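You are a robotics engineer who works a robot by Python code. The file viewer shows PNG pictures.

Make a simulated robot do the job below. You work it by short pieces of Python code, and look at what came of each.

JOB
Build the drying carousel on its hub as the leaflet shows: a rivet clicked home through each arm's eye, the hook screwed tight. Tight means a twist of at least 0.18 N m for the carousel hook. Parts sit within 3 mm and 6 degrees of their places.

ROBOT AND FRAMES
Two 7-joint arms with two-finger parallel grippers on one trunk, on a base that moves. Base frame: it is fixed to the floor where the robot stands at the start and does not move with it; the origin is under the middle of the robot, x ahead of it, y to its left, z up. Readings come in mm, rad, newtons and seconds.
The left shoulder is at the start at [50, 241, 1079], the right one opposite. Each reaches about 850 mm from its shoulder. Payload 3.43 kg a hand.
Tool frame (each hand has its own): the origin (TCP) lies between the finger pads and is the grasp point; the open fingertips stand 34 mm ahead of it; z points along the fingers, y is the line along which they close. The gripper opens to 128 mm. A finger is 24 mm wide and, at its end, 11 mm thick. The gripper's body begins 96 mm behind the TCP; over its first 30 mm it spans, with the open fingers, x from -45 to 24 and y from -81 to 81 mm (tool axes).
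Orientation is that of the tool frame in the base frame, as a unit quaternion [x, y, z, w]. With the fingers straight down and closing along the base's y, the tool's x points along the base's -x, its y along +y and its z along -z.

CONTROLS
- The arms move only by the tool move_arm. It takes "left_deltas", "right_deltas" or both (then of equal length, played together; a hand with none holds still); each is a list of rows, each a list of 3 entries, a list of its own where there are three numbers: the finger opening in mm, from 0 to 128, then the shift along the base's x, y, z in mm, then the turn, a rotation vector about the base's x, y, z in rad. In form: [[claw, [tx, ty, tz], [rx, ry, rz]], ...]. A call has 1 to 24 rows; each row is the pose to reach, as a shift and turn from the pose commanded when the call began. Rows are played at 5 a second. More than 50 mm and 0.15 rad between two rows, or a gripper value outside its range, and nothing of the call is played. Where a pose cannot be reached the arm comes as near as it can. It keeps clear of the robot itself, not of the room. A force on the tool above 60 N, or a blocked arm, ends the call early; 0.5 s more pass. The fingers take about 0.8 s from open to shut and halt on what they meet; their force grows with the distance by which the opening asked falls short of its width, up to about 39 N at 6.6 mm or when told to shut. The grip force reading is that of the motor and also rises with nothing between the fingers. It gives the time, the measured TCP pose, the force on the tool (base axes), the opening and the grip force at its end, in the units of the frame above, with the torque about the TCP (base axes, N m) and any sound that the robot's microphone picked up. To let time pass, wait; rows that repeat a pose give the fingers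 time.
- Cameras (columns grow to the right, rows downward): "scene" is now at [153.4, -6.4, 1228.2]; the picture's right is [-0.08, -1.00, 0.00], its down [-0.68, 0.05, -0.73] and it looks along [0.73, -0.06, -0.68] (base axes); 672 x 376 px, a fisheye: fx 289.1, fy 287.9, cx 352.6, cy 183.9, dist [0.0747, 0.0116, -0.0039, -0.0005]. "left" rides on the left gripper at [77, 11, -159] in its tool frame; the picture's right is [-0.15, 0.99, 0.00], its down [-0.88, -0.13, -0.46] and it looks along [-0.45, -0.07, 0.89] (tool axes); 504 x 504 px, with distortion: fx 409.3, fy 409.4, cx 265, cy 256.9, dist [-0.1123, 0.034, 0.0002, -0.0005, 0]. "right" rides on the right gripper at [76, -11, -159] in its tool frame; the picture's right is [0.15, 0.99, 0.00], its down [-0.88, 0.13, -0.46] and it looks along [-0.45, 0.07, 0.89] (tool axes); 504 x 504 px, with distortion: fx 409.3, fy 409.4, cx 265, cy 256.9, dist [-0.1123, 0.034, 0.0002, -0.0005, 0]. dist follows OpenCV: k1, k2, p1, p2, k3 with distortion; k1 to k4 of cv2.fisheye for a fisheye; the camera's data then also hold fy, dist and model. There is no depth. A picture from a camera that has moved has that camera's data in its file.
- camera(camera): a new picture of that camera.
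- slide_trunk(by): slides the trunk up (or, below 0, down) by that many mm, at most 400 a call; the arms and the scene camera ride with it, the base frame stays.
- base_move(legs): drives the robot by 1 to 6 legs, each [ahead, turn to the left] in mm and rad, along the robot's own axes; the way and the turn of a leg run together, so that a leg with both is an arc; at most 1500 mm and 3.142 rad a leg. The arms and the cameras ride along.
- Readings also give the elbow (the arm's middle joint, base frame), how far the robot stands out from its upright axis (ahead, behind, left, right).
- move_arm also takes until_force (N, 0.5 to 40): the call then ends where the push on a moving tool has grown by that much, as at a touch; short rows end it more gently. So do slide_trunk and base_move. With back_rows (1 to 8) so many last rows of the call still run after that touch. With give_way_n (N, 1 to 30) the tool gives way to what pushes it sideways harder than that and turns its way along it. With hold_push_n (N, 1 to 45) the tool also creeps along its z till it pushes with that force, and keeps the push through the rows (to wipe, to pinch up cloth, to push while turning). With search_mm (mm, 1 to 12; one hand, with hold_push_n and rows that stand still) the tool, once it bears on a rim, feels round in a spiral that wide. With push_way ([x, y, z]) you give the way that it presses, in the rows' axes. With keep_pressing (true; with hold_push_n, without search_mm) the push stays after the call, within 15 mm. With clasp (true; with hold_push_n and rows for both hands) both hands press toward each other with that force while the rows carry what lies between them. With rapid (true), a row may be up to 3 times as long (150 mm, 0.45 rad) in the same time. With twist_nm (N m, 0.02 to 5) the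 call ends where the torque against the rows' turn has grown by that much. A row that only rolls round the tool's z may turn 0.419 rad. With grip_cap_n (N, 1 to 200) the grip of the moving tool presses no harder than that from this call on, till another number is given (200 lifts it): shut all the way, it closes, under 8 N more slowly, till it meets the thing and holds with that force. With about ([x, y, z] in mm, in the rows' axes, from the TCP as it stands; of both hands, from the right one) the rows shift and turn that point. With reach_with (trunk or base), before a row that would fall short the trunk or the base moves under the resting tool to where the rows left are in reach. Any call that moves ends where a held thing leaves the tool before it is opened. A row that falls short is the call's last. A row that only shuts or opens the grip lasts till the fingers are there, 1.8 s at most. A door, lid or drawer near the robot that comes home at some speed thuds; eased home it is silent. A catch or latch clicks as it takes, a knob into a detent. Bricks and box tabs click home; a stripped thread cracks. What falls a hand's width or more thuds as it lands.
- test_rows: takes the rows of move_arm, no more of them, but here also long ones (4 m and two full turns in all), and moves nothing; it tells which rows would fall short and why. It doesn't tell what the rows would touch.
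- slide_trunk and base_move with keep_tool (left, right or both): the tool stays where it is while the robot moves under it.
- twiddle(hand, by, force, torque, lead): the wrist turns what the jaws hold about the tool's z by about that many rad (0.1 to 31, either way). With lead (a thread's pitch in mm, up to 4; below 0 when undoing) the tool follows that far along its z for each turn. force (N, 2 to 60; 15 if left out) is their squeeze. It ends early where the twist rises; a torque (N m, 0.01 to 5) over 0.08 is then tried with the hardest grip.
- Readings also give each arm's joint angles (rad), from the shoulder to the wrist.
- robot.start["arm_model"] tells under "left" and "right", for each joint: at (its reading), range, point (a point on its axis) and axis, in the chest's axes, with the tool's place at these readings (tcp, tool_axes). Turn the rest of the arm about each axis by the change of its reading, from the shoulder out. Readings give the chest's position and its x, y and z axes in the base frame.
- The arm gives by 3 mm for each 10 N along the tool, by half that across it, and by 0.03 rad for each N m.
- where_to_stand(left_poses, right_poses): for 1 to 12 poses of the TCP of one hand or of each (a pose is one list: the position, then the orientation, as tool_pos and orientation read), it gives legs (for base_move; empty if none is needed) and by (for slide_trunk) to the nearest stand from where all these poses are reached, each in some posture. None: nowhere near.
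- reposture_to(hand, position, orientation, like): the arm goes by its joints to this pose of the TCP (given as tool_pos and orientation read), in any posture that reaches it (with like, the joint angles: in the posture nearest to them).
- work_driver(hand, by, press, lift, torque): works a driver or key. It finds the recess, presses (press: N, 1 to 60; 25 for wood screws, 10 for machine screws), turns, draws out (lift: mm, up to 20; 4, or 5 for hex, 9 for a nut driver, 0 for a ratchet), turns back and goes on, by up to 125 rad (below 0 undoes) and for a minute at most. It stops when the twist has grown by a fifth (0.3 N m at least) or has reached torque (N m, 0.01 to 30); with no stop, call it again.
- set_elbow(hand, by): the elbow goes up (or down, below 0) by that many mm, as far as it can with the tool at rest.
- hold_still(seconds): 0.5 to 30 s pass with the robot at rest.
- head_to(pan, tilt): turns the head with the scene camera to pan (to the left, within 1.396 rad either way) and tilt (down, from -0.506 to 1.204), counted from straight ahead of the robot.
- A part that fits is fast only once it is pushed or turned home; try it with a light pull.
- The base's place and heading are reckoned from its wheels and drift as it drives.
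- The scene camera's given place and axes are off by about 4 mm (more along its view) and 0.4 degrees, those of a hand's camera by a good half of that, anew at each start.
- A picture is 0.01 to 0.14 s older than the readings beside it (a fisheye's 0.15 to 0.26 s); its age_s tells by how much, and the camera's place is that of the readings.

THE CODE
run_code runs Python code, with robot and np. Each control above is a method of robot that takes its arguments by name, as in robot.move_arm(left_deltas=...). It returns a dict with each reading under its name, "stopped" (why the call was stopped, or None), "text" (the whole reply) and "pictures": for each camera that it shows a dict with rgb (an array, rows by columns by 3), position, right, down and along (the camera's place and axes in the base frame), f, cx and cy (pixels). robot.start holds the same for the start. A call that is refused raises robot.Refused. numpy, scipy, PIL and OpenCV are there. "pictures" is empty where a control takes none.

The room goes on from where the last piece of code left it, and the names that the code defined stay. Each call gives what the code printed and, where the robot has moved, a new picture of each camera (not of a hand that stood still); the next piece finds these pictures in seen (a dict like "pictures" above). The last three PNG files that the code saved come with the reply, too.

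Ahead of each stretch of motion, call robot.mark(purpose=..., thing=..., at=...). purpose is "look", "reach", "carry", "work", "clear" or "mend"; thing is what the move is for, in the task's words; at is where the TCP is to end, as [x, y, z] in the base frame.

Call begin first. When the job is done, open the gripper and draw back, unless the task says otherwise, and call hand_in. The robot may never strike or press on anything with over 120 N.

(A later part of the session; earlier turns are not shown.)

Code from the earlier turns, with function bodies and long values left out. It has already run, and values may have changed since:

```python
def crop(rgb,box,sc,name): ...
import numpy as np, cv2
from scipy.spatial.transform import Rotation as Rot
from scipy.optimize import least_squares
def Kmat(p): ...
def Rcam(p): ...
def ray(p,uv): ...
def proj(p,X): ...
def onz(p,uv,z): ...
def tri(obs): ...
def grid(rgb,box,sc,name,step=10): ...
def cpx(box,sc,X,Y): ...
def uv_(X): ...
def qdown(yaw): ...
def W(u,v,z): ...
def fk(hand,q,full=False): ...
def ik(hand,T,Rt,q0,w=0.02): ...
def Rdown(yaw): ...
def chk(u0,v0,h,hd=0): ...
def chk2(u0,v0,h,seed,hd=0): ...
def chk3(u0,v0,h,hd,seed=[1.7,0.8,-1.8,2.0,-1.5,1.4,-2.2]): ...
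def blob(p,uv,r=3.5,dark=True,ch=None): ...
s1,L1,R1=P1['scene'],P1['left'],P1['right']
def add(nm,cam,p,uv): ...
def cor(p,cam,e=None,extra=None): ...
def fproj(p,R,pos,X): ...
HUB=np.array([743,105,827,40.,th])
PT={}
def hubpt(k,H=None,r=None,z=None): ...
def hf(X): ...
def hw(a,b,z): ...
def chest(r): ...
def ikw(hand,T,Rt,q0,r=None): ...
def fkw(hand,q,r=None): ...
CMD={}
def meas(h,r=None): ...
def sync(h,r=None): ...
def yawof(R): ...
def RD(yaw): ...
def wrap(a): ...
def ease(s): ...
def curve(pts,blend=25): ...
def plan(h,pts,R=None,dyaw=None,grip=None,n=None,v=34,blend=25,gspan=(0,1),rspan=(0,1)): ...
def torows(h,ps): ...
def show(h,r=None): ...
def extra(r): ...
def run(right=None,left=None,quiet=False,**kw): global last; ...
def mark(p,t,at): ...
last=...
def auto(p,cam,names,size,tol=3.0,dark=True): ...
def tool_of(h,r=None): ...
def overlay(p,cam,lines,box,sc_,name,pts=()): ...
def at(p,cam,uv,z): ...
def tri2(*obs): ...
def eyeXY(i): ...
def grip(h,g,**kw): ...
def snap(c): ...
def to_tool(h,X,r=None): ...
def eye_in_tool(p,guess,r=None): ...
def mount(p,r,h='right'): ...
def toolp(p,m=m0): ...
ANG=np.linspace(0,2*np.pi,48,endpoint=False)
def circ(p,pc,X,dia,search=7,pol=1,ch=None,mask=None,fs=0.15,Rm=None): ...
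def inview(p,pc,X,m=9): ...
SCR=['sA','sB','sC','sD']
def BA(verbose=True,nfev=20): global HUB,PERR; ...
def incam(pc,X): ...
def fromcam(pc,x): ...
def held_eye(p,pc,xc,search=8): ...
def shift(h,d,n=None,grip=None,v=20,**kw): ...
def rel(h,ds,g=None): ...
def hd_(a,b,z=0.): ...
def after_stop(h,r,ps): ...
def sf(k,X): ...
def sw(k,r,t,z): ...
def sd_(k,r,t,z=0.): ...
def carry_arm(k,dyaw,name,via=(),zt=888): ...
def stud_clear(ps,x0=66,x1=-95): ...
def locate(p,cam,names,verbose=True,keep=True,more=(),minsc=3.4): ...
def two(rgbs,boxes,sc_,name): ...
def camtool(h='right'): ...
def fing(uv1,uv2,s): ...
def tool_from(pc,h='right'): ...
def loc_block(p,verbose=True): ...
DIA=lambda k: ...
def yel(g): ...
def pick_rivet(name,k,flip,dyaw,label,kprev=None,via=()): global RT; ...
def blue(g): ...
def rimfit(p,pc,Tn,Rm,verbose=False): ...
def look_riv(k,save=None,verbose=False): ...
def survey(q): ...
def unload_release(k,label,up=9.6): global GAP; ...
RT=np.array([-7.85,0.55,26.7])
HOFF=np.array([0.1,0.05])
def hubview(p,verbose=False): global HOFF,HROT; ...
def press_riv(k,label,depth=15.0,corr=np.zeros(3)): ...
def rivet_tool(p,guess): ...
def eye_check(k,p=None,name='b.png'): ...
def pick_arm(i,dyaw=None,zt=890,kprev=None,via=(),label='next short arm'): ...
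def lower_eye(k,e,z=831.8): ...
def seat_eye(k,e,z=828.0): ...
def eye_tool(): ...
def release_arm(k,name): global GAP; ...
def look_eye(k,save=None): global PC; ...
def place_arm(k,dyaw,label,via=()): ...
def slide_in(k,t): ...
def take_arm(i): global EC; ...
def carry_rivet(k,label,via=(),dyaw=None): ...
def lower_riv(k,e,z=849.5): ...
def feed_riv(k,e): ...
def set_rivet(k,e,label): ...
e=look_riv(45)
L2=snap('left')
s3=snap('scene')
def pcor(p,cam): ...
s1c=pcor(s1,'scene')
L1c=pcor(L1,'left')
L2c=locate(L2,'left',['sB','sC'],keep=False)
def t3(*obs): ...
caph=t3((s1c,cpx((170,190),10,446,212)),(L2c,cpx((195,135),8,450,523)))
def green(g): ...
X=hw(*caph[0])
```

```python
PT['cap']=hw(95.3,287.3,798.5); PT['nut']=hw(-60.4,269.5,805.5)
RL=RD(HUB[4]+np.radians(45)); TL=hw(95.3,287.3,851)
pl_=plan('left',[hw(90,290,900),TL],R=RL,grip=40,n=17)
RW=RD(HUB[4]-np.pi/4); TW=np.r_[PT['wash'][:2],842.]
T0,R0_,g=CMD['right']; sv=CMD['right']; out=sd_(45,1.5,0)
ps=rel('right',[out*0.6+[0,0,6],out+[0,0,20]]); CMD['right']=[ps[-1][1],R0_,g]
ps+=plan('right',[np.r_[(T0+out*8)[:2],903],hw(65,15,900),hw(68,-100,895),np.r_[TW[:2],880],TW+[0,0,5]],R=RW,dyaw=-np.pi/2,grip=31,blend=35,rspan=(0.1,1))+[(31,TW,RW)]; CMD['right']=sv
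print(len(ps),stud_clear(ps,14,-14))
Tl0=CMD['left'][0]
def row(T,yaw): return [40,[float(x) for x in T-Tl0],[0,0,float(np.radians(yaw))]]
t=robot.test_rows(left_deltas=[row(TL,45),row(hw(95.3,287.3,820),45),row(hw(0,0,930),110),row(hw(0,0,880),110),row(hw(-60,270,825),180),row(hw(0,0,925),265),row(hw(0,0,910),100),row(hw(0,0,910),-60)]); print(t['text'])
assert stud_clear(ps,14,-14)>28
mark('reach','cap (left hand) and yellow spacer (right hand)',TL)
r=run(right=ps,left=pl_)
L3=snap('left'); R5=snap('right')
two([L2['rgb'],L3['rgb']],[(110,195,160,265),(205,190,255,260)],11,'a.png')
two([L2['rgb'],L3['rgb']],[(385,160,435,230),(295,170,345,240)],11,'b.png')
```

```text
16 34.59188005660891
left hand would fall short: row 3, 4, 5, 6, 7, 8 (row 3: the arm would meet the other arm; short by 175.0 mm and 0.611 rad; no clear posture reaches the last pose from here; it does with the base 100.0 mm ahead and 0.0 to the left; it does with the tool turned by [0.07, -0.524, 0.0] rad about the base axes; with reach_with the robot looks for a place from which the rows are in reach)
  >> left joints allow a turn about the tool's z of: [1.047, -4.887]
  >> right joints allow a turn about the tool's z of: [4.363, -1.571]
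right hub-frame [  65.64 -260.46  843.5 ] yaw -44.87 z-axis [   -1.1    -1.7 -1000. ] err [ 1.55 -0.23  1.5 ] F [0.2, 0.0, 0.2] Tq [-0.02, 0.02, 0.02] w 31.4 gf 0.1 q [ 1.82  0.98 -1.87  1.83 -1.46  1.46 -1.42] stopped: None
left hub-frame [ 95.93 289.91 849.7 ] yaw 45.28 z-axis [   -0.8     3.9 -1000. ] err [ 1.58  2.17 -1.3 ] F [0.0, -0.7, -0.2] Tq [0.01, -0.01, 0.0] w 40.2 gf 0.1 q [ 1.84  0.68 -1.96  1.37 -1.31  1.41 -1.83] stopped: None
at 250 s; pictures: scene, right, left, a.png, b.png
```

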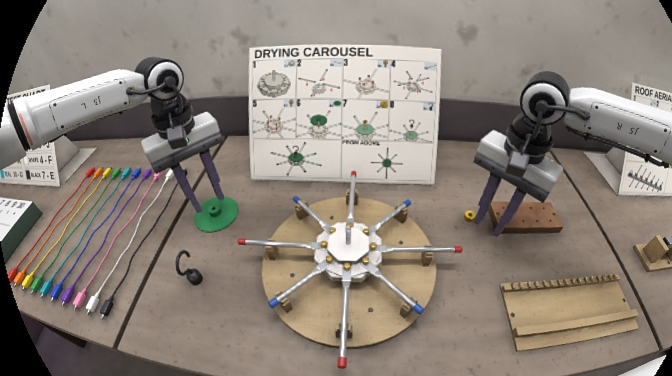

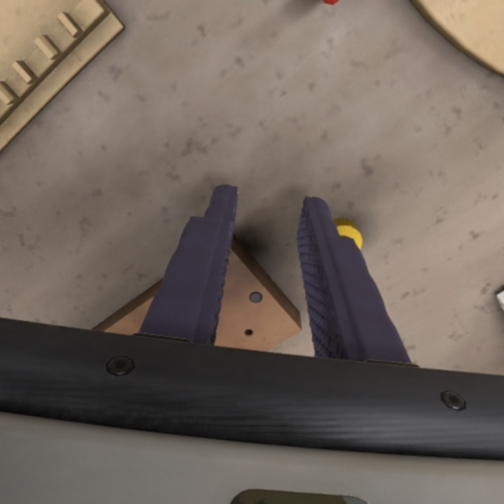

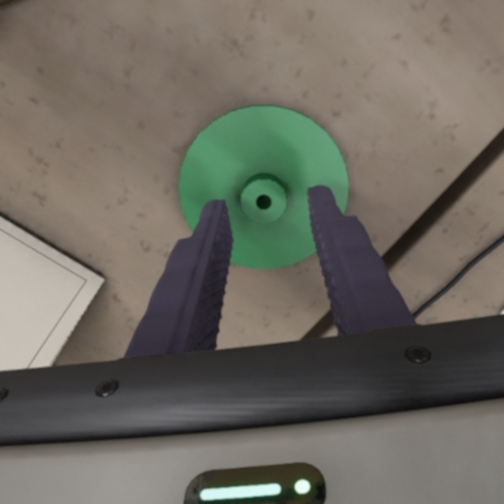

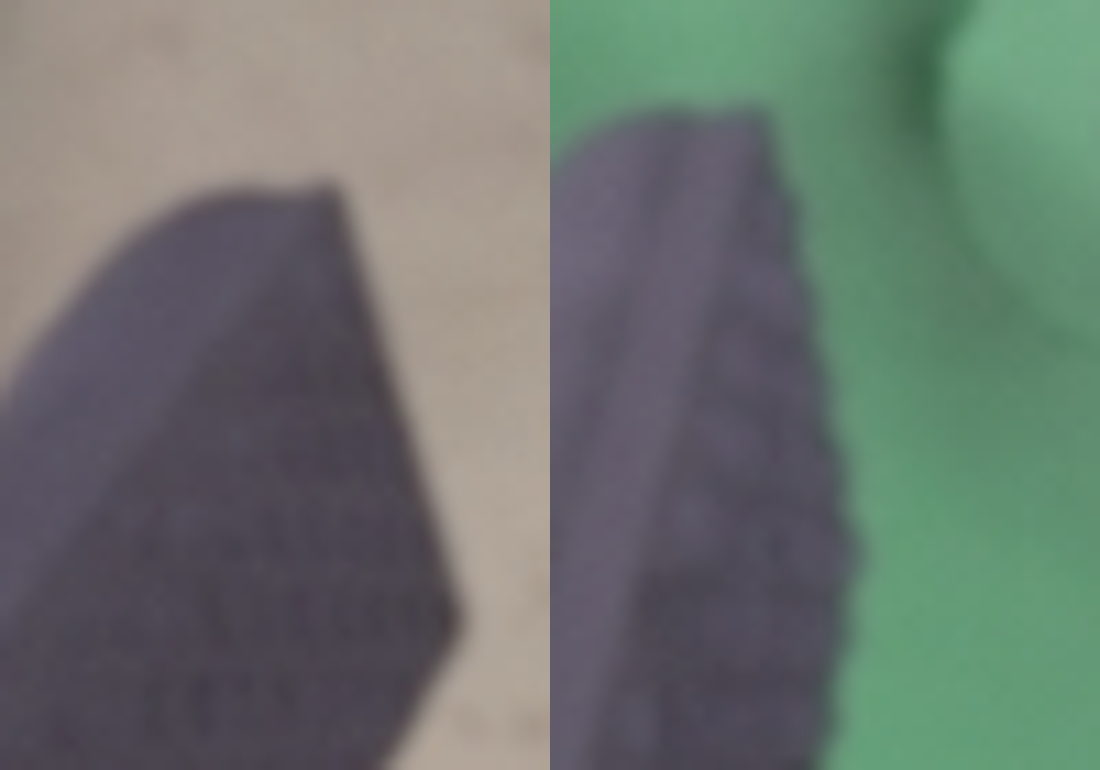

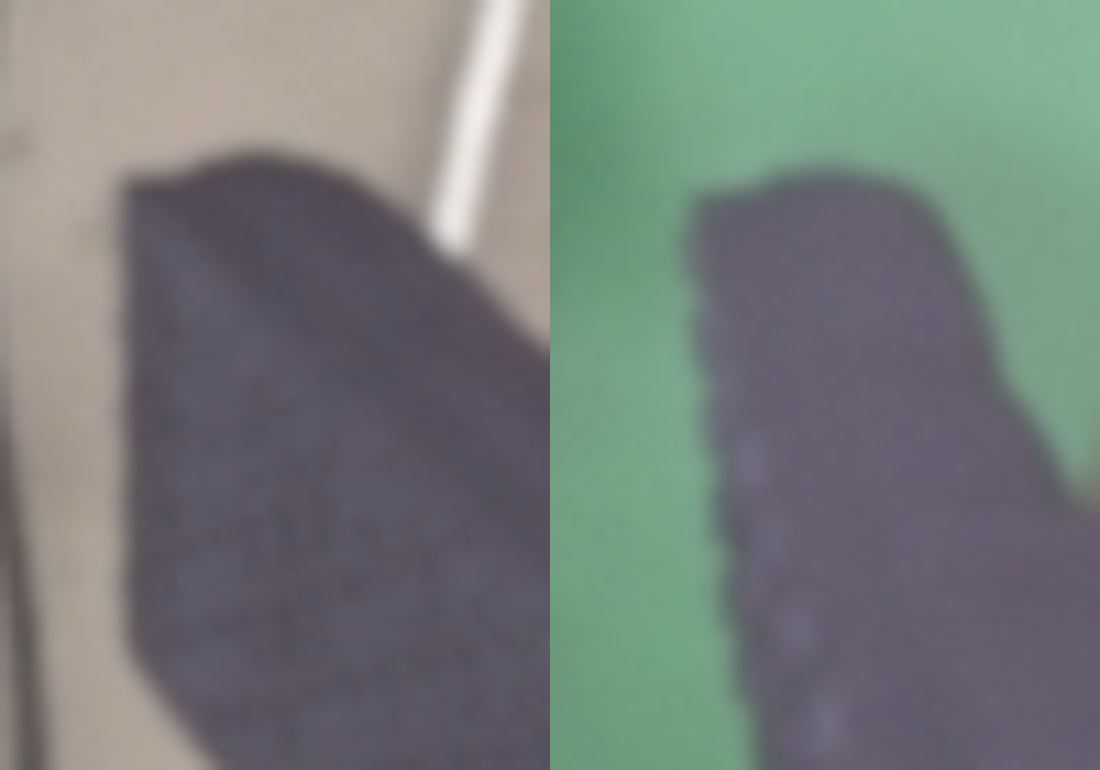

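```python
print(last['text'])
sN=seen['scene']
two([s3['rgb'],sN['rgb']],[(450,185,530,255)]*2,7,'a.png')
grid(seen['right']['rgb'],(200,170,400,350),5,'b.png',20)
for g_,T_,R_ in ps: print(hf(T_),round(g_),round(np.degrees(yawof(R_)-HUB[4])))
```

```text
time_s: 249.9
left_tool_pos: [945.6, 334.7, 849.7]
left_orientation: [-0.197, 0.98, 0.002, 0.0]
left_wrist_force: [0.0, -0.7, -0.2]
left_torque: [0.01, -0.01, 0.0]
left_grip_width: 40.2
left_gripper_force: 0.1
left_joint angles: [1.845, 0.675, -1.963, 1.374, -1.314, 1.407, -1.834]
left_elbow: [748.8, 553.8, 1133.3]
right_tool_pos: [706.6, -162.0, 843.5]
right_orientation: [0.555, 0.832, -0.001, 0.0]
right_wrist_force: [0.2, 0.0, 0.2]
right_torque: [-0.02, 0.02, 0.02]
right_grip_width: 31.4
right_gripper_force: 0.1
right_joint angles: [1.822, 0.981, -1.866, 1.829, -1.457, 1.456, -1.421]
right_elbow: [438.6, -300.9, 1111.9]
left joints allow a turn about the tool's z of: [1.047, -4.887]
right joints allow a turn about the tool's z of: [4.363, -1.571]
trunk travel left (down, up): [-243.0, 158.0]
robot x, y, heading: [351.6, 233.6, -0.275]
stands out: [605.0, 280.0, 492.0, 556.0]
chest position: [348.7, 234.0, 1070.2]
chest axes: [[0.9621, -0.2726, 0.0], [0.2726, 0.9621, 0.0], [0.0, 0.0, 1.0]]
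head pan, tilt: [-0.077, 0.754]
[ 34.74  33.98 868.  ] 18 45
[ 35.16  34.4  882.  ] 18 45
[ 40.79  38.86 896.34] 19 45
[ 55.13  26.54 901.31] 20 40
[ 63.85   2.74 899.59] 21 32
[ 66.08 -26.59 898.19] 22 24
[ 66.93 -58.92 896.79] 23 17
[ 67.53 -93.07 895.02] 24 9
[  67.31 -127.78  892.39] 25 1
[  66.51 -161.82  889.24] 26 -7
[  65.73 -194.05  886.23] 27 -14
[  65.03 -223.38  883.49] 28 -22
[  64.43 -248.39  878.42] 29 -30
[  64.13 -260.85  863.12] 30 -37
[  64.13 -260.85  847.  ] 31 -45
[  64.13 -260.85  842.  ] 31 -45
at 250 s; pictures: a.png, b.png
```

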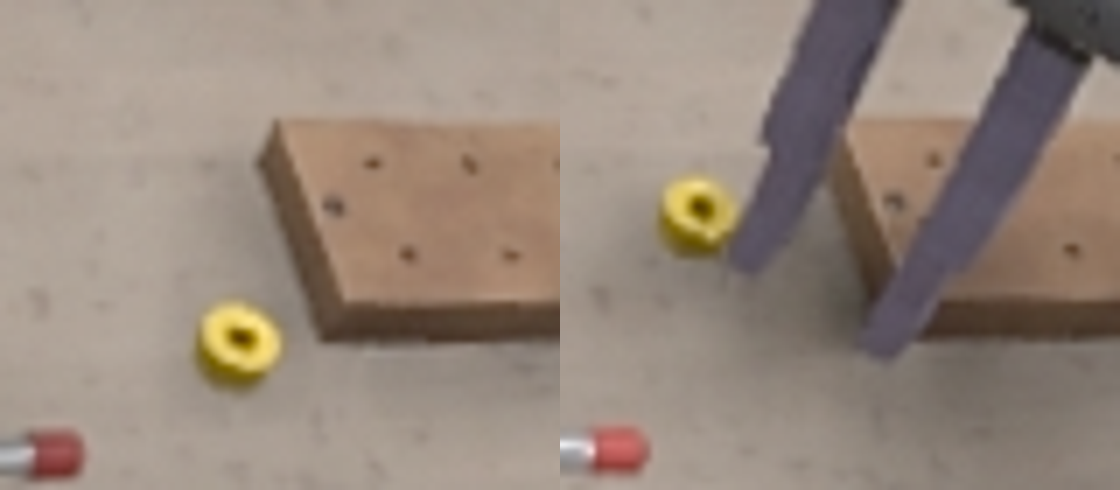

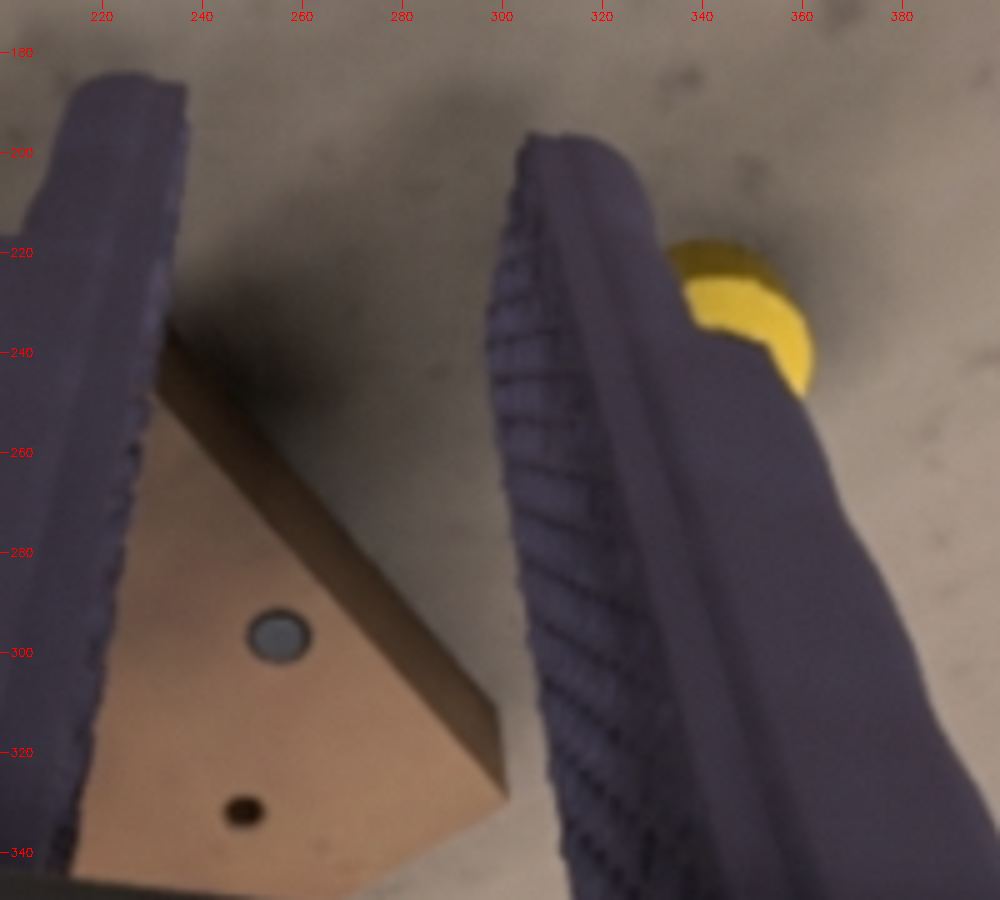

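```python
def loc_scene(p):
    pc=cor(p,'scene'); obs=[]
    for k in SCR+['bs1','bs2','rs1','rs2']:
        uv0=proj(pc,PT[k]); uv=blob(p,uv0,2.8); 
        g=np.asarray(p['rgb']).astype(float).mean(2); x,y=np.round(uv).astype(int)
        c=np.median(g[y-4:y+5,x-4:x+5])-g[y-1:y+2,x-1:x+2].min()
        if np.linalg.norm(uv-uv0)<3 and c>25 and np.median(g[y-4:y+5,x-4:x+5])>90: obs.append((k,uv))
    R=Rcam(pc)
    while True:
        X=np.array([PT[k] for k,_ in obs]); UV=np.array([u for _,u in obs])
        def f(x): return np.r_[(fproj(p,Rot.from_rotvec(x[3:]).as_matrix()@R,pc['position']+x[:3],X)-UV).ravel()/0.2,x[:3]/1.2,x[3:]/0.003]
        x=least_squares(f,np.zeros(6),x_scale=[1,1,1,.003,.003,.003],loss='soft_l1',f_scale=2).x; res=f(x)[:-6].reshape(-1,2)*0.2; n=np.linalg.norm(res,axis=1)
        if n.max()>0.7 and len(obs)>2: obs.pop(int(n.argmax()))
        else: break
    print('scene loc',[(k,tuple(np.round(e,1))) for (k,_),e in zip(obs,res)]); return cor(p,'scene',extra=x)
sNc=loc_scene(sN); s3c=loc_scene(s3)
print('before',hf(onz(s3c,blob(s3,cpx((450,185),7,240,338),2),791.3)))
Xw=onz(sNc,blob(sN,cpx((450,185),7,703-560,206),2),791.3); print('now',hf(Xw))
R5c=locate(R5,'right',['bs1'],keep=False)
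overlay(R5c,None,[[Xw+[10.5*np.cos(a),10.5*np.sin(a),dz] for a in np.linspace(0,6.3,30)] for dz in (0,-10)],(300,200,380,280),8,'a.png')
two([s3['rgb'],sN['rgb']],[(165,240,225,300)]*2,8,'b.png')
ctl=camtool('left')
def fingL(uv1,uv2,s):
    a=dict(ctl); b=dict(ctl); a['position']=ctl['position']-[0,s*128.1/2,0]; b['position']=ctl['position']-[0,s*40.2/2,0]
    return tri([(a,uv1),(b,uv2)])
print(fingL(cpx((110,195),11,340,178),cpx((205,190),11,770-550,102),-1))
print(fingL(cpx((110,195),11,465,622),cpx((205,190),11,864-550,548),-1))
print(fingL(cpx((385,160),11,120,178),cpx((295,170),11,688-550,195),1))
print(ctl['position'])
pc=cor(L3,'left'); uv,d,s=circ(L3,pc,PT['cap'],8.6,8); print('cap hole',hf(onz(pc,uv,798.5)),d,s)
uv,d,s=circ(L3,pc,np.r_[onz(pc,uv,798.5)[:2],784],99.4,3,pol=-1,ch=green,fs=0.05); print('disc',hf(onz(pc,uv,784)),d,s)
```

```text
scene loc [('sA', (0.0, -0.0)), ('sB', (0.1, 0.2)), ('sC', (-0.0, -0.1)), ('sD', (-0.0, 0.0)), ('bs2', (-0.0, -0.1)), ('rs1', (-0.2, -0.1)), ('rs2', (0.1, 0.2))]
scene loc [('sA', (-0.1, -0.1)), ('sB', (0.1, 0.1)), ('sD', (0.0, 0.1)), ('bs1', (0.1, -0.1)), ('bs2', (-0.2, -0.2)), ('rs1', (0.1, -0.0)), ('rs2', (-0.0, 0.3))]
before [  64.35 -260.87  791.3 ]
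now [ 110.82 -241.65  791.3 ]
loc [0.77 0.03 0.21] [-0.13 -1.19  0.63] [('bs1', 7.9, 5.0, (0.0, 0.0))] dropped []
(array([11.72, -0.16, 34.21]), [array([0., 0.]), array([-0., -0.])])
(array([-10.25,   0.48,  31.98]), [array([-0.1, -0.5]), array([0.1, 0.5])])
(array([11.95,  1.16, 34.14]), [array([0. , 0.1]), array([-0. , -0.1])])
[  75.99    9.71 -160.66]
cap hole [ 95.12 287.99 798.5 ] 8.268462318235509 6.514223373766375
disc [ 95.22 287.9  784.  ] 99.02151385236142 4.117947130152519
at 250 s; pictures: a.png, b.png
```

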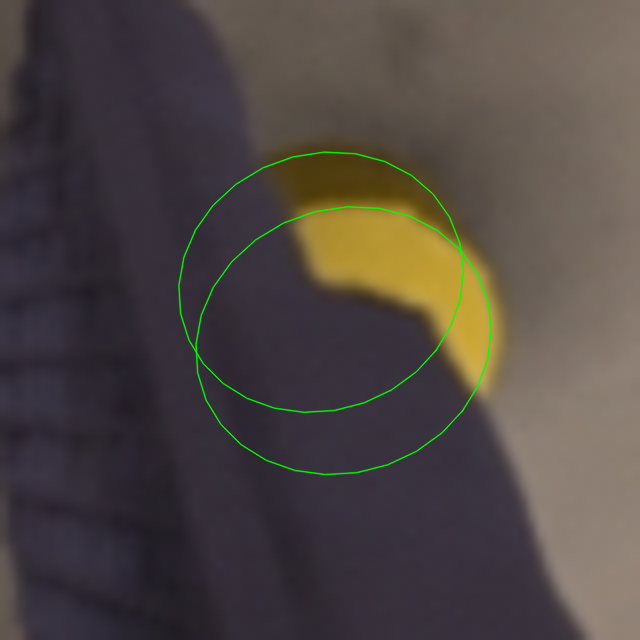

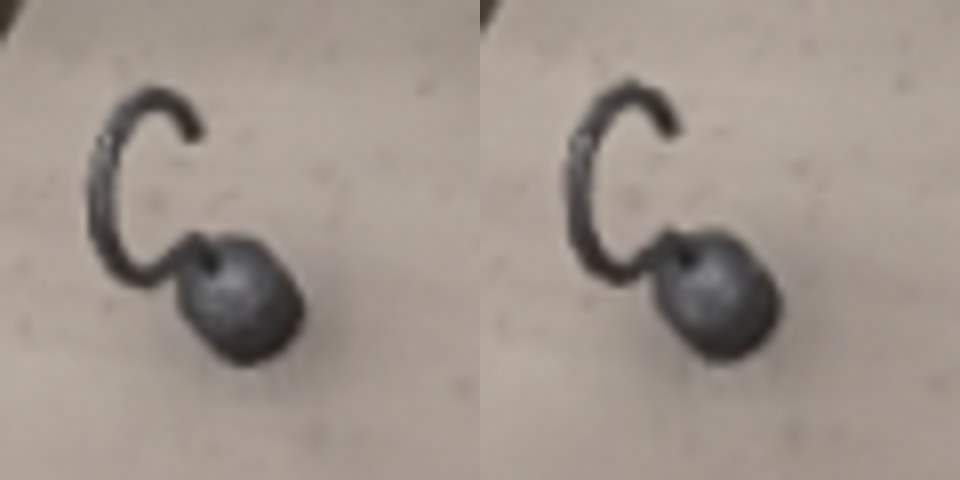

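```python
PT['wash']=Xw+R5c['right']*0.6-R5c['down']*0.2; PT['wash'][2]=791.3; print(hf(PT['wash']))
PT['cap']=hw(95.2,287.7,798.5)
Tr=np.r_[PT['wash'][:2],817.5]-RW.apply([0,0.5,0]); Tl=np.r_[PT['cap'][:2],821.5]-RL.apply([0,0.5,0])
mark('mend','yellow spacer, which had shifted; cap',Tr)
pr=plan('right',[np.r_[Tr[:2],842],Tr+[0,0,4]],blend=12,n=5)+[(31,Tr,RW)]
pl_=plan('left',[Tl+[0,0,3]],grip=37,n=5)+[(37,Tl,RL)]
r=run(right=pr,left=pl_)
L4=snap('left'); R6=snap('right')
def in_tool(p,h,guess,dia,pol=1,ch=None,search=6,fs=0.12):
    ct=camtool(h); g=np.array(guess,float); uv,d,s=circ(p,ct,g,dia,search,pol=pol,ch=ch,fs=fs); X=onz(ct,uv,g[2]); print(h,'in tool',X,'dia',round(d,2),'score',round(s,1)); return X,d
zl=meas('left')[0][2]-798.5; zr=meas('right')[0][2]-791.3
in_tool(L4,'left',[0,0.5,zl],8.4); in_tool(R6,'right',[0,0.5,zr],8.4)
two([L4['rgb'],R6['rgb']],[(200,160,330,280)]*2,4,'a.png')
```

```text
[ 111.03 -241.06  791.3 ]
  >> left joints allow a turn about the tool's z of: [1.047, -4.887]
  >> right joints allow a turn about the tool's z of: [4.538, -1.396]
right hub-frame [ 111.7  -241.02  818.8 ] yaw -44.87 z-axis [   -1.1    -1.7 -1000. ] err [ 1.1  -0.02  1.3 ] F [0.4, -0.1, 0.3] Tq [-0.01, -0.02, 0.0] w 31.4 gf 0.0 q [ 1.74  0.84 -1.86  1.61 -1.47  1.41 -1.49] stopped: None
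left hub-frame [ 96.04 290.94 821.8 ] yaw 45.14 z-axis [   -0.8     3.9 -1000. ] err [1.83 3.13 0.3 ] F [0.5, 0.1, -0.2] Tq [0.01, -0.03, 0.01] w 37.2 gf 0.2 q [ 1.79  0.67 -1.97  1.37 -1.34  1.36 -1.83] stopped: None
left in tool [ 2.18 -1.27 23.3 ] dia 8.34 score 6.0
right in tool [ 0.94  0.15 27.5 ] dia 9.31 score 5.1
at 252 s; pictures: scene, right, left, a.png
```

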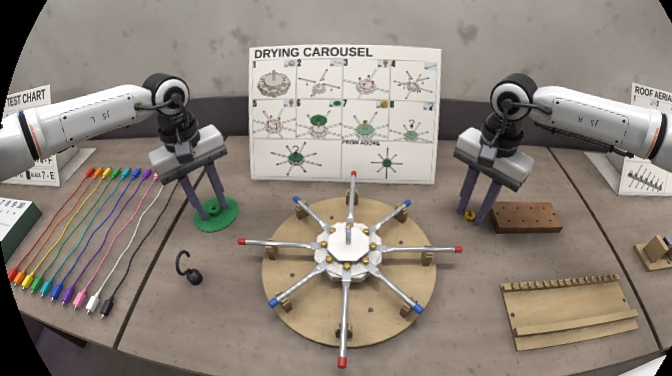

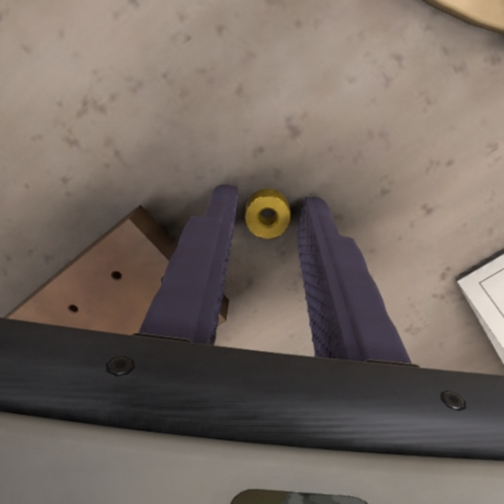

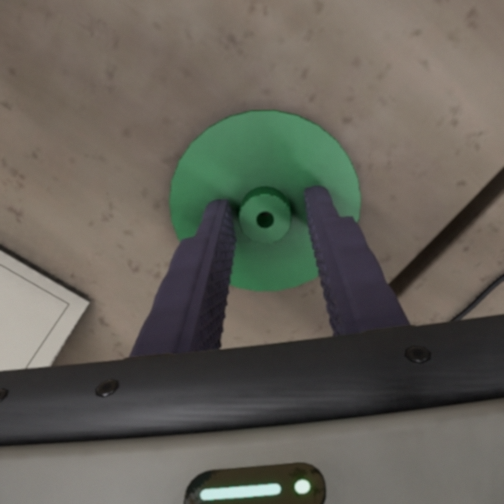

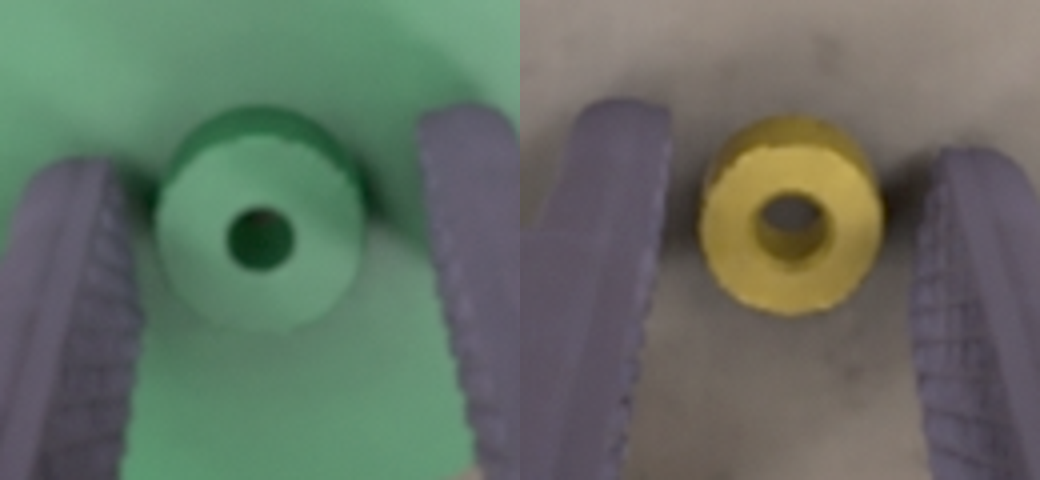

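```python
CMD['left'][0]=CMD['left'][0]+[0.9,2.3,0]
mark('reach','cap and yellow spacer',CMD['left'][0])
r=run(right=[(0,CMD['right'][0],CMD['right'][1])],left=[(0,CMD['left'][0],CMD['left'][1])])
L5=snap('left'); R7=snap('right')
# depth of the cap in the left camera from the disc's outline
ct=camtool('left')
for zt in (36,37.5,39):
    X,d=in_tool(L5,'left',[2.2,0.5,zt],99.3,pol=-1,ch=green,search=3,fs=0.04)
CAPT,d=in_tool(L5,'left',[2.2,0.5,23.2],8.4); in_tool(L5,'left',CAPT,26,pol=0,search=1,fs=0.05)
WT,d=in_tool(R7,'right',[0.9,0.5,27.2],22,pol=-1,ch=yel,search=3,fs=0.05); in_tool(R7,'right',WT,9.3,search=2)
assert 22<last['left_grip_width']<28 and 18<last['right_grip_width']<24
RL2=RD(HUB[4]+np.radians(110)); Tg=hw(0.5,0.1,883+17.5+7)-RL2.apply(CAPT); T0=CMD['left'][0]
mark('carry','cap',hw(0.5,0.1,856.5)-RL2.apply(CAPT))
ps=plan('left',[np.r_[T0[:2],940],np.r_[Tg[:2],950],Tg+[0,0,5]],R=RL2,blend=50,rspan=(0.12,1),v=30)+[(0,Tg+[0,0,1.5],RL2),(0,Tg,RL2)]
print([tuple(np.round(hf(T)).astype(int)) for g,T,R in ps])
r=run(left=ps)
```

```text
>> left joints allow a turn about the tool's z of: [1.047, -4.887]
  >> right joints allow a turn about the tool's z of: [4.538, -1.396]
right hub-frame [ 111.7  -241.02  818.8 ] yaw -44.87 z-axis [   -1.1    -1.7 -1000. ] err [ 1.1  -0.02  1.3 ] F [-0.1, 0.4, 0.1] Tq [-0.04, -0.02, 0.01] w 21.0 gf 39.0 q [ 1.74  0.84 -1.86  1.61 -1.47  1.41 -1.49] stopped: None
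left hub-frame [ 96.08 290.84 821.8 ] yaw 45.14 z-axis [   -0.4     2.  -1000. ] err [0.93 0.73 0.3 ] F [-0.1, 0.1, 1.1] Tq [-0.06, 0.01, -0.02] w 24.4 gf 38.8 q [ 1.79  0.67 -1.97  1.37 -1.34  1.35 -1.83] stopped: None
left in tool [ 2.51  0.68 36.  ] dia 98.14 score 3.9
left in tool [ 2.    0.63 37.5 ] dia 98.71 score 3.9
left in tool [ 1.49  0.59 39.  ] dia 99.31 score 3.9
left in tool [ 2.17  0.66 23.2 ] dia 8.34 score 5.3
left in tool [ 2.09  1.06 23.2 ] dia 26.0 score 2.7
right in tool [ 0.56  0.67 27.2 ] dia 21.98 score 4.2
right in tool [ 0.38  0.72 27.2 ] dia 10.35 score 4.2
[(96, 290, 839), (96, 290, 861), (96, 290, 888), (94, 284, 918), (85, 260, 939), (74, 225, 942), (62, 189, 943), (50, 154, 945), (39, 119, 946), (28, 87, 947), (19, 57, 948), (10, 32, 949), (3, 10, 947), (0, 2, 936), (0, 2, 932), (0, 2, 931)]
  >> left joints allow a turn about the tool's z of: [2.967, -3.665]
left hub-frame [  1.14   1.31 930.5 ] yaw 110.28 z-axis [   -1.4    -1.4 -1000. ] err [ 0.3  -1.27 -0.2 ] F [0.3, 0.5, -0.6] Tq [0.01, -0.03, 0.0] w 24.4 gf 39.2 q [ 2.1   0.13 -1.91  1.57 -1.03  1.34 -0.05] stopped: None
at 256 s; pictures: scene, right, left
```

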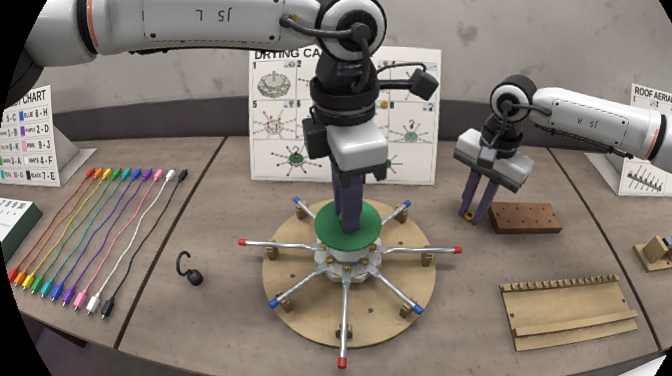

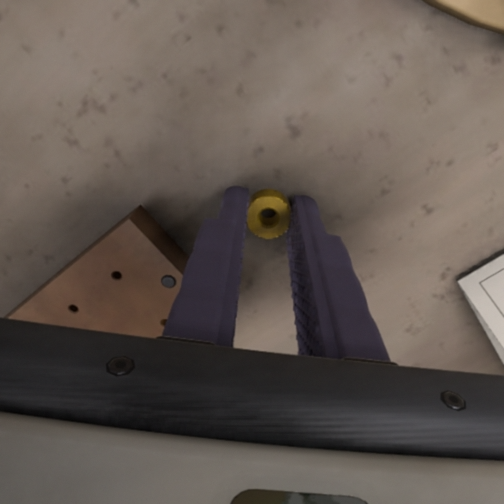

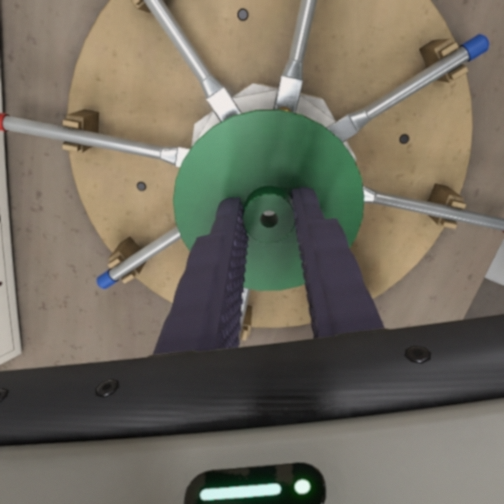

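```python
def look_cap():
    p=snap('left'); pc=locate(p,'left',SCR,keep=True); Tn,Rm=tool_from(pc,'left')
    X,d=in_tool(p,'left',CAPT,8.4,search=2); Xd,d=in_tool(p,'left',CAPT+[0,0,14.5],99,pol=-1,ch=green,search=2,fs=0.04)
    top=hf(Tn+Rm@CAPT); bot=hf(Tn+Rm@(CAPT+[0,0,17.5])); print('cap top',top,'bottom',bot,'tilt',Rm[:2,2]*1000)
    s=snap('scene'); sc_=loc_scene(s); Xs=Tn+Rm@(CAPT+[0,0,14.5])
    g=np.asarray(s['rgb']).astype(float); ring=np.c_[np.cos(ANG),np.sin(ANG),0*ANG]*49.6
    u=proj(sc_,Xs+ring); ok=np.array([not(abs(a-348)<22 and b<225) for a,b in u])
    uv,d,scr=circ(s,sc_,Xs,99.3,3,pol=-1,ch=green,mask=ok,fs=0.03); print('scene says',hf(onz(sc_,uv,Xs[2])),round(d,1),round(scr,1))
    return p,pc,bot
p,pc,bot=look_cap(); print('hub',HOFF)
ln=[[sw(k+22.5,53.95/np.cos(np.pi/8),0,HUB[2])+hd_(*HOFF) for k in range(0,405,45)]]
overlay(pc,None,ln,(170,60,390,200),5,'a.png')
```

```text
loc [ 1.55 -1.37  2.38] [-2.55 -0.99 -0.44] [('sA', 7.3, 6.6, (0.0, 0.1)), ('sC', 7.6, 6.4, (0.1, -0.0)), ('sD', 7.7, 6.4, (-0.2, -0.1))] dropped []
left in tool [ 1.23  0.5  23.2 ] dia 7.39 score 4.6
left in tool [ 2.16  0.67 37.7 ] dia 98.23 score 3.8
cap top [  1.76  -0.63 908.27] bottom [  1.78  -0.65 890.77] tilt [ 0.77 -1.57]
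scene loc [('sA', (-0.1, 0.1)), ('sB', (0.0, -0.1)), ('sD', (0.2, 0.1)), ('bs2', (-0.3, -0.5)), ('rs1', (0.1, -0.0)), ('rs2', (0.0, 0.2))]
scene says [  0.53   0.63 893.77] 99.3 5.3
hub [0.61 0.22]
at 256 s; pictures: a.png
```

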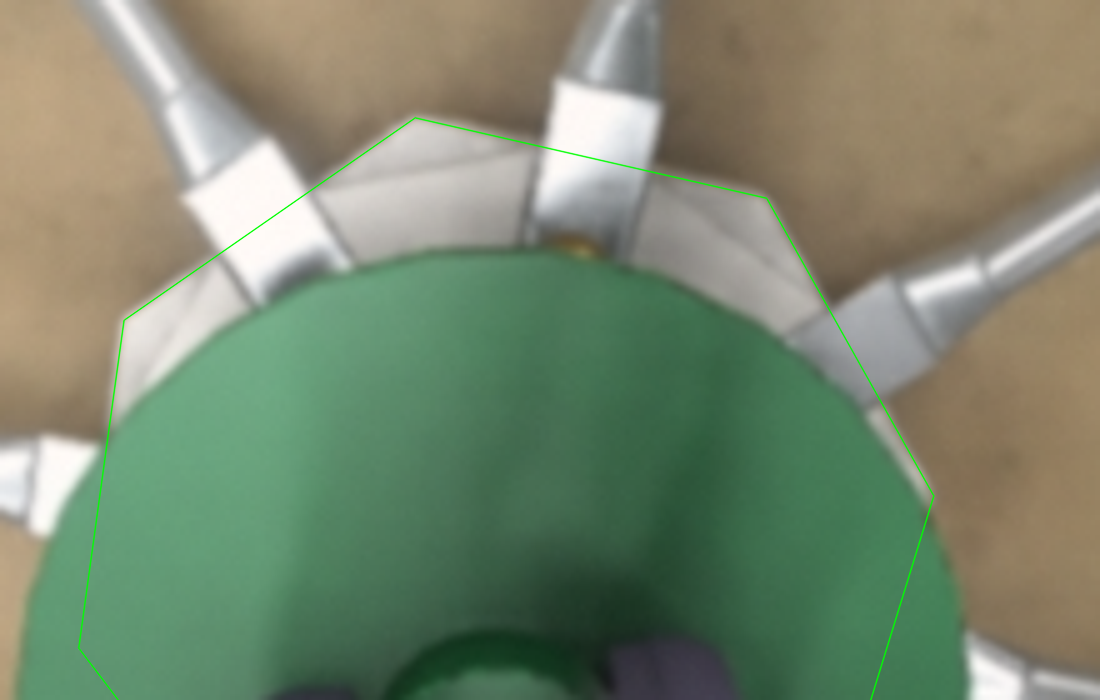

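```python
def look_cap():
    p=snap('left'); pc=locate(p,'left',SCR,keep=False,verbose=False); Tn,Rm=tool_from(pc,'left')
    Xs=Tn+Rm@(CAPT+[0,0,14.5]); uvl,d,scr=circ(p,pc,Xs,99,2,pol=-1,ch=green,fs=0.04)
    s=snap('scene'); sc_=loc_scene(s); ring=np.c_[np.cos(ANG),np.sin(ANG),0*ANG]*49.6
    u=proj(sc_,Xs+ring); c=proj(sc_,Xs); ok=np.array([not(abs(a-c[0])<22 and b<c[1]) for a,b in u])
    uv,d,scr=circ(s,sc_,Xs,99.3,3,pol=-1,ch=green,mask=ok,fs=0.03)
    X,res=tri([(pc,uvl),(sc_,uv)]); print('disc centre',hf(X),res,'left only',hf(Xs)); return hf(X)
c=look_cap(); d=hd_(*(HOFF-c[:2]))*0.8; print(d)
ps=rel('left',[d+[0,0,z] for z in (-1,-3,-5.5,-8,-11,-14,-18,-22)])
r=run(left=ps,until_force=3); after_stop('left',r,ps); c=look_cap()
```

```text
scene loc [('sA', (-0.1, 0.1)), ('sB', (0.0, -0.1)), ('sD', (0.1, 0.1)), ('bs2', (-0.3, -0.4)), ('rs1', (0.1, -0.0)), ('rs2', (0.0, 0.2))]
disc centre [  1.78   0.44 891.98] [array([-0.3,  0.5]), array([0.2, 0.1])] left only [  1.78  -0.63 893.75]
[-0.93  0.19  0.  ]
  >> left joints allow a turn about the tool's z of: [2.967, -3.491]
left hub-frame [ -0.08   2.43 908.9 ] yaw 110.12 z-axis [   -1.5    -4.2 -1000. ] err [0.53 0.04 0.2 ] F [0.5, -1.1, -0.1] Tq [0.02, -0.01, 0.0] w 24.4 gf 39.5 q [ 2.09  0.13 -1.95  1.6  -1.04  1.29 -0.04] stopped: None
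scene loc [('sA', (-0.1, -0.1)), ('sB', (-0.0, 0.0)), ('sD', (0.1, 0.1)), ('bs2', (-0.2, -0.3)), ('rs1', (0.1, -0.0)), ('rs2', (0.1, 0.2))]
disc centre [  0.29   0.41 873.16] [array([-0.7,  1.1]), array([0.4, 0.2])] left only [  0.01  -0.05 871.73]
at 258 s; pictures: scene, left
```

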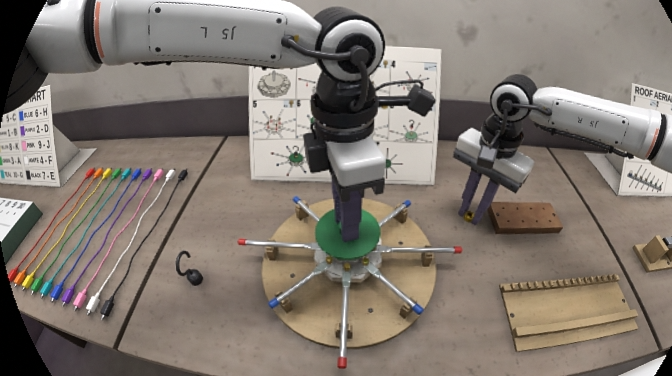

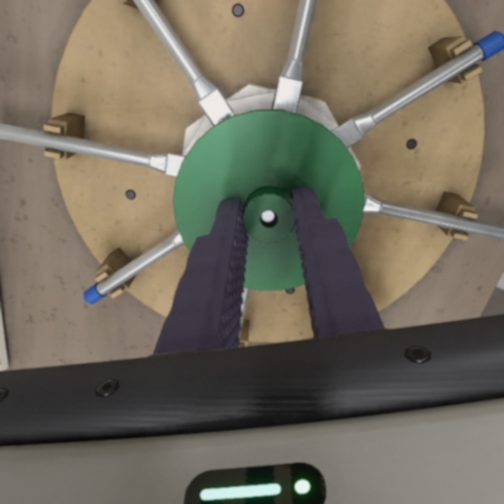

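```python
ps=rel('left',[[0,0,z] for z in (-5,-10,-15,-20,-24,-28,-31,-33.5)])
r=run(left=ps,until_force=5); after_stop('left',r,ps); c=look_cap()
p=snap('left'); grid(p['rgb'],(170,90,370,290),4.5,'a.png',20)
```

```text
>> left joints allow a turn about the tool's z of: [2.967, -3.491]
  >> stopped in row 8 (left hand): the force on the tool changed by as much as was asked; the commanded pose now lies on the row's line, as far along as the tool got
left hub-frame [ -0.54   1.7  880.6 ] yaw 110.12 z-axis [   -1.4    -1.4 -1000. ] err [-0.17 -0.46  5.4 ] F [-0.1, -0.4, 0.0] Tq [-0.06, 0.03, 0.01] w 24.4 gf 38.4 q [ 2.05  0.12 -1.98  1.62 -1.09  1.24 -0.01] stopped: stopped in row 8 (left hand): the force on the tool changed by as much as was asked; the commanded pose now lies on the row's line, as far along as the tool got
scene loc [('sA', (-0.1, -0.0)), ('sB', (-0.1, 0.1)), ('sC', (0.1, -0.0)), ('sD', (0.1, 0.1)), ('bs2', (-0.2, -0.3)), ('rs1', (-0.0, -0.1)), ('rs2', (0.1, 0.3))]
disc centre [ -0.46   0.6  842.78] [array([-0.2,  0.4]), array([0.1, 0.1])] left only [ -0.43  -0.18 844.41]
at 260 s; pictures: scene, left, a.png
```

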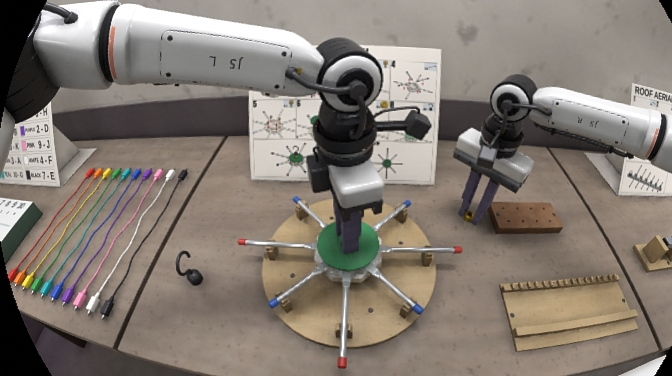

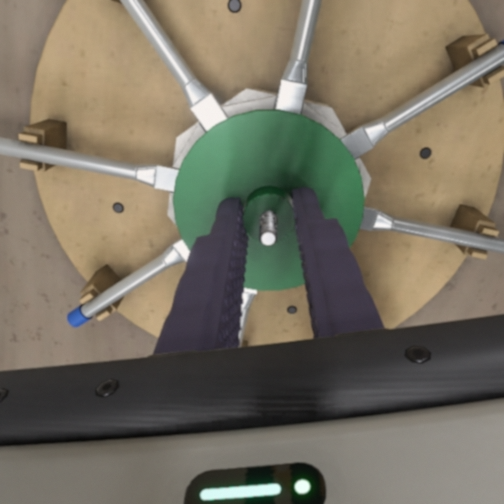

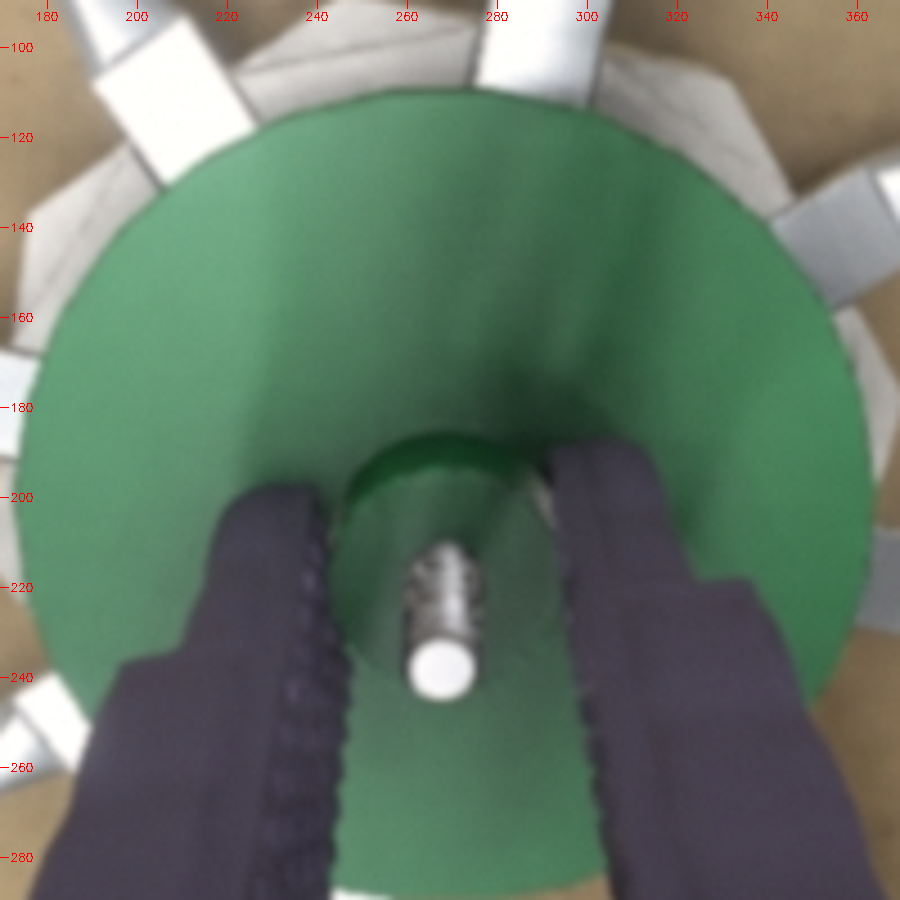

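```python
mark('clear','cap',CMD['left'][0]+[0,0,55])
grip('left',40,quiet=True)
p=snap('left'); pc=locate(p,'left',SCR,keep=False); PL6=(p,pc)
uv,d,s=circ(p,pc,hw(0,0,842),99.3,3,pol=-1,ch=green,fs=0.03); print('disc',hf(onz(pc,uv,842)),d,s)
uv,d,s=circ(p,pc,hw(0,0,882),6.5,5,pol=-1); print('stud',hf(onz(pc,uv,882)),d,s); STUDL=(pc,uv)
RH=RD(HUB[4]+np.radians(181.5)); TH=np.r_[PT['nut'][:2],899.]-RH.apply([0,0.5,0]); T0=CMD['left'][0]
pl_=plan('left',[np.r_[T0[:2],950],np.r_[TH[:2],940],TH+[0,0,4]],R=RH,grip=42,blend=25,rspan=(0.2,1),n=13)+[(42,TH,RH)]
WT=np.array([0.5,0.68,27.2]); T0=CMD['right'][0]; RW2=RD(HUB[4]-np.radians(45)); Tg=hw(0.,0.3,899)-RW2.apply(WT)
pr=[(0,T0,RW)]*3+plan('right',[np.r_[T0[:2],925],np.r_[Tg[:2],945],Tg+[0,0,5]],R=RW2,blend=50,v=30)+[(0,Tg+[0,0,1.5],RW2),(0,Tg,RW2)]
n=max(len(pr),len(pl_)); A=pl_+[pl_[-1]]*(n-len(pl_))
print([(tuple(np.round(hf(a[1])).astype(int)),int(np.linalg.norm(a[1]-b[1]))) for a,b in zip(A,pr)])
t=robot.test_rows(left_deltas=torows('left',A),right_deltas=torows('right',pr)); print(t['text'])
assert 'every row' in t['text']
mark('carry','yellow spacer (right hand); left hand to the hook',hw(0,0,867)-RW2.apply(WT))
r=run(right=pr,left=pl_)
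```

```text
loc [ 0.15 -0.18  0.82] [-1.65 -0.16 -1.79] [('sA', 7.3, 6.9, (0.1, 0.1)), ('sB', 7.6, 5.8, (0.0, -0.1)), ('sC', 7.6, 6.7, (-0.1, 0.0))] dropped []
disc [ -0.29   0.88 842.  ] 99.33550356833213 3.6240583152718693
stud [  0.41  -0.15 882.  ] 6.128679052438546 8.5414702203447
[((-1, 2, 897), 279), ((-1, 2, 919), 286), ((-2, 9, 944), 301), ((-8, 37, 949), 323), ((-16, 69, 947), 347), ((-23, 104, 946), 375), ((-31, 139, 945), 396), ((-39, 173, 944), 402), ((-46, 206, 942), 400), ((-53, 235, 941), 395), ((-58, 261, 938), 386), ((-60, 270, 920), 363), ((-60, 270, 903), 334), ((-60, 270, 899), 309), ((-60, 270, 899), 288), ((-60, 270, 899), 279), ((-60, 270, 899), 278), ((-60, 270, 899), 278)]
every row is in reach
  >> left joints allow a turn about the tool's z of: [3.84, -2.269]
  >> right joints allow a turn about the tool's z of: [4.538, -2.094]
right hub-frame [ -0.97  -0.65 926.5 ] yaw -44.87 z-axis [   -1.1    -1.7 -1000. ] err [-0.82  0.22  0.3 ] F [-0.1, 0.5, 0.5] Tq [0.01, 0.01, 0.0] w 21.0 gf 39.0 q [ 1.92  0.28 -1.69  1.67 -1.24  1.52 -0.88] stopped: None
left hub-frame [-59.06 270.72 899.  ] yaw -178.43 z-axis [   -0.4    -2.  -1000. ] err [1.53 0.15 0.  ] F [0.3, -0.5, 0.0] Tq [0.02, 0.01, 0.05] w 41.4 gf 0.0 q [ 2.26  0.97 -2.18  2.06 -1.25  1.39  0.86] stopped: None
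at 265 s; pictures: scene, right, left
```

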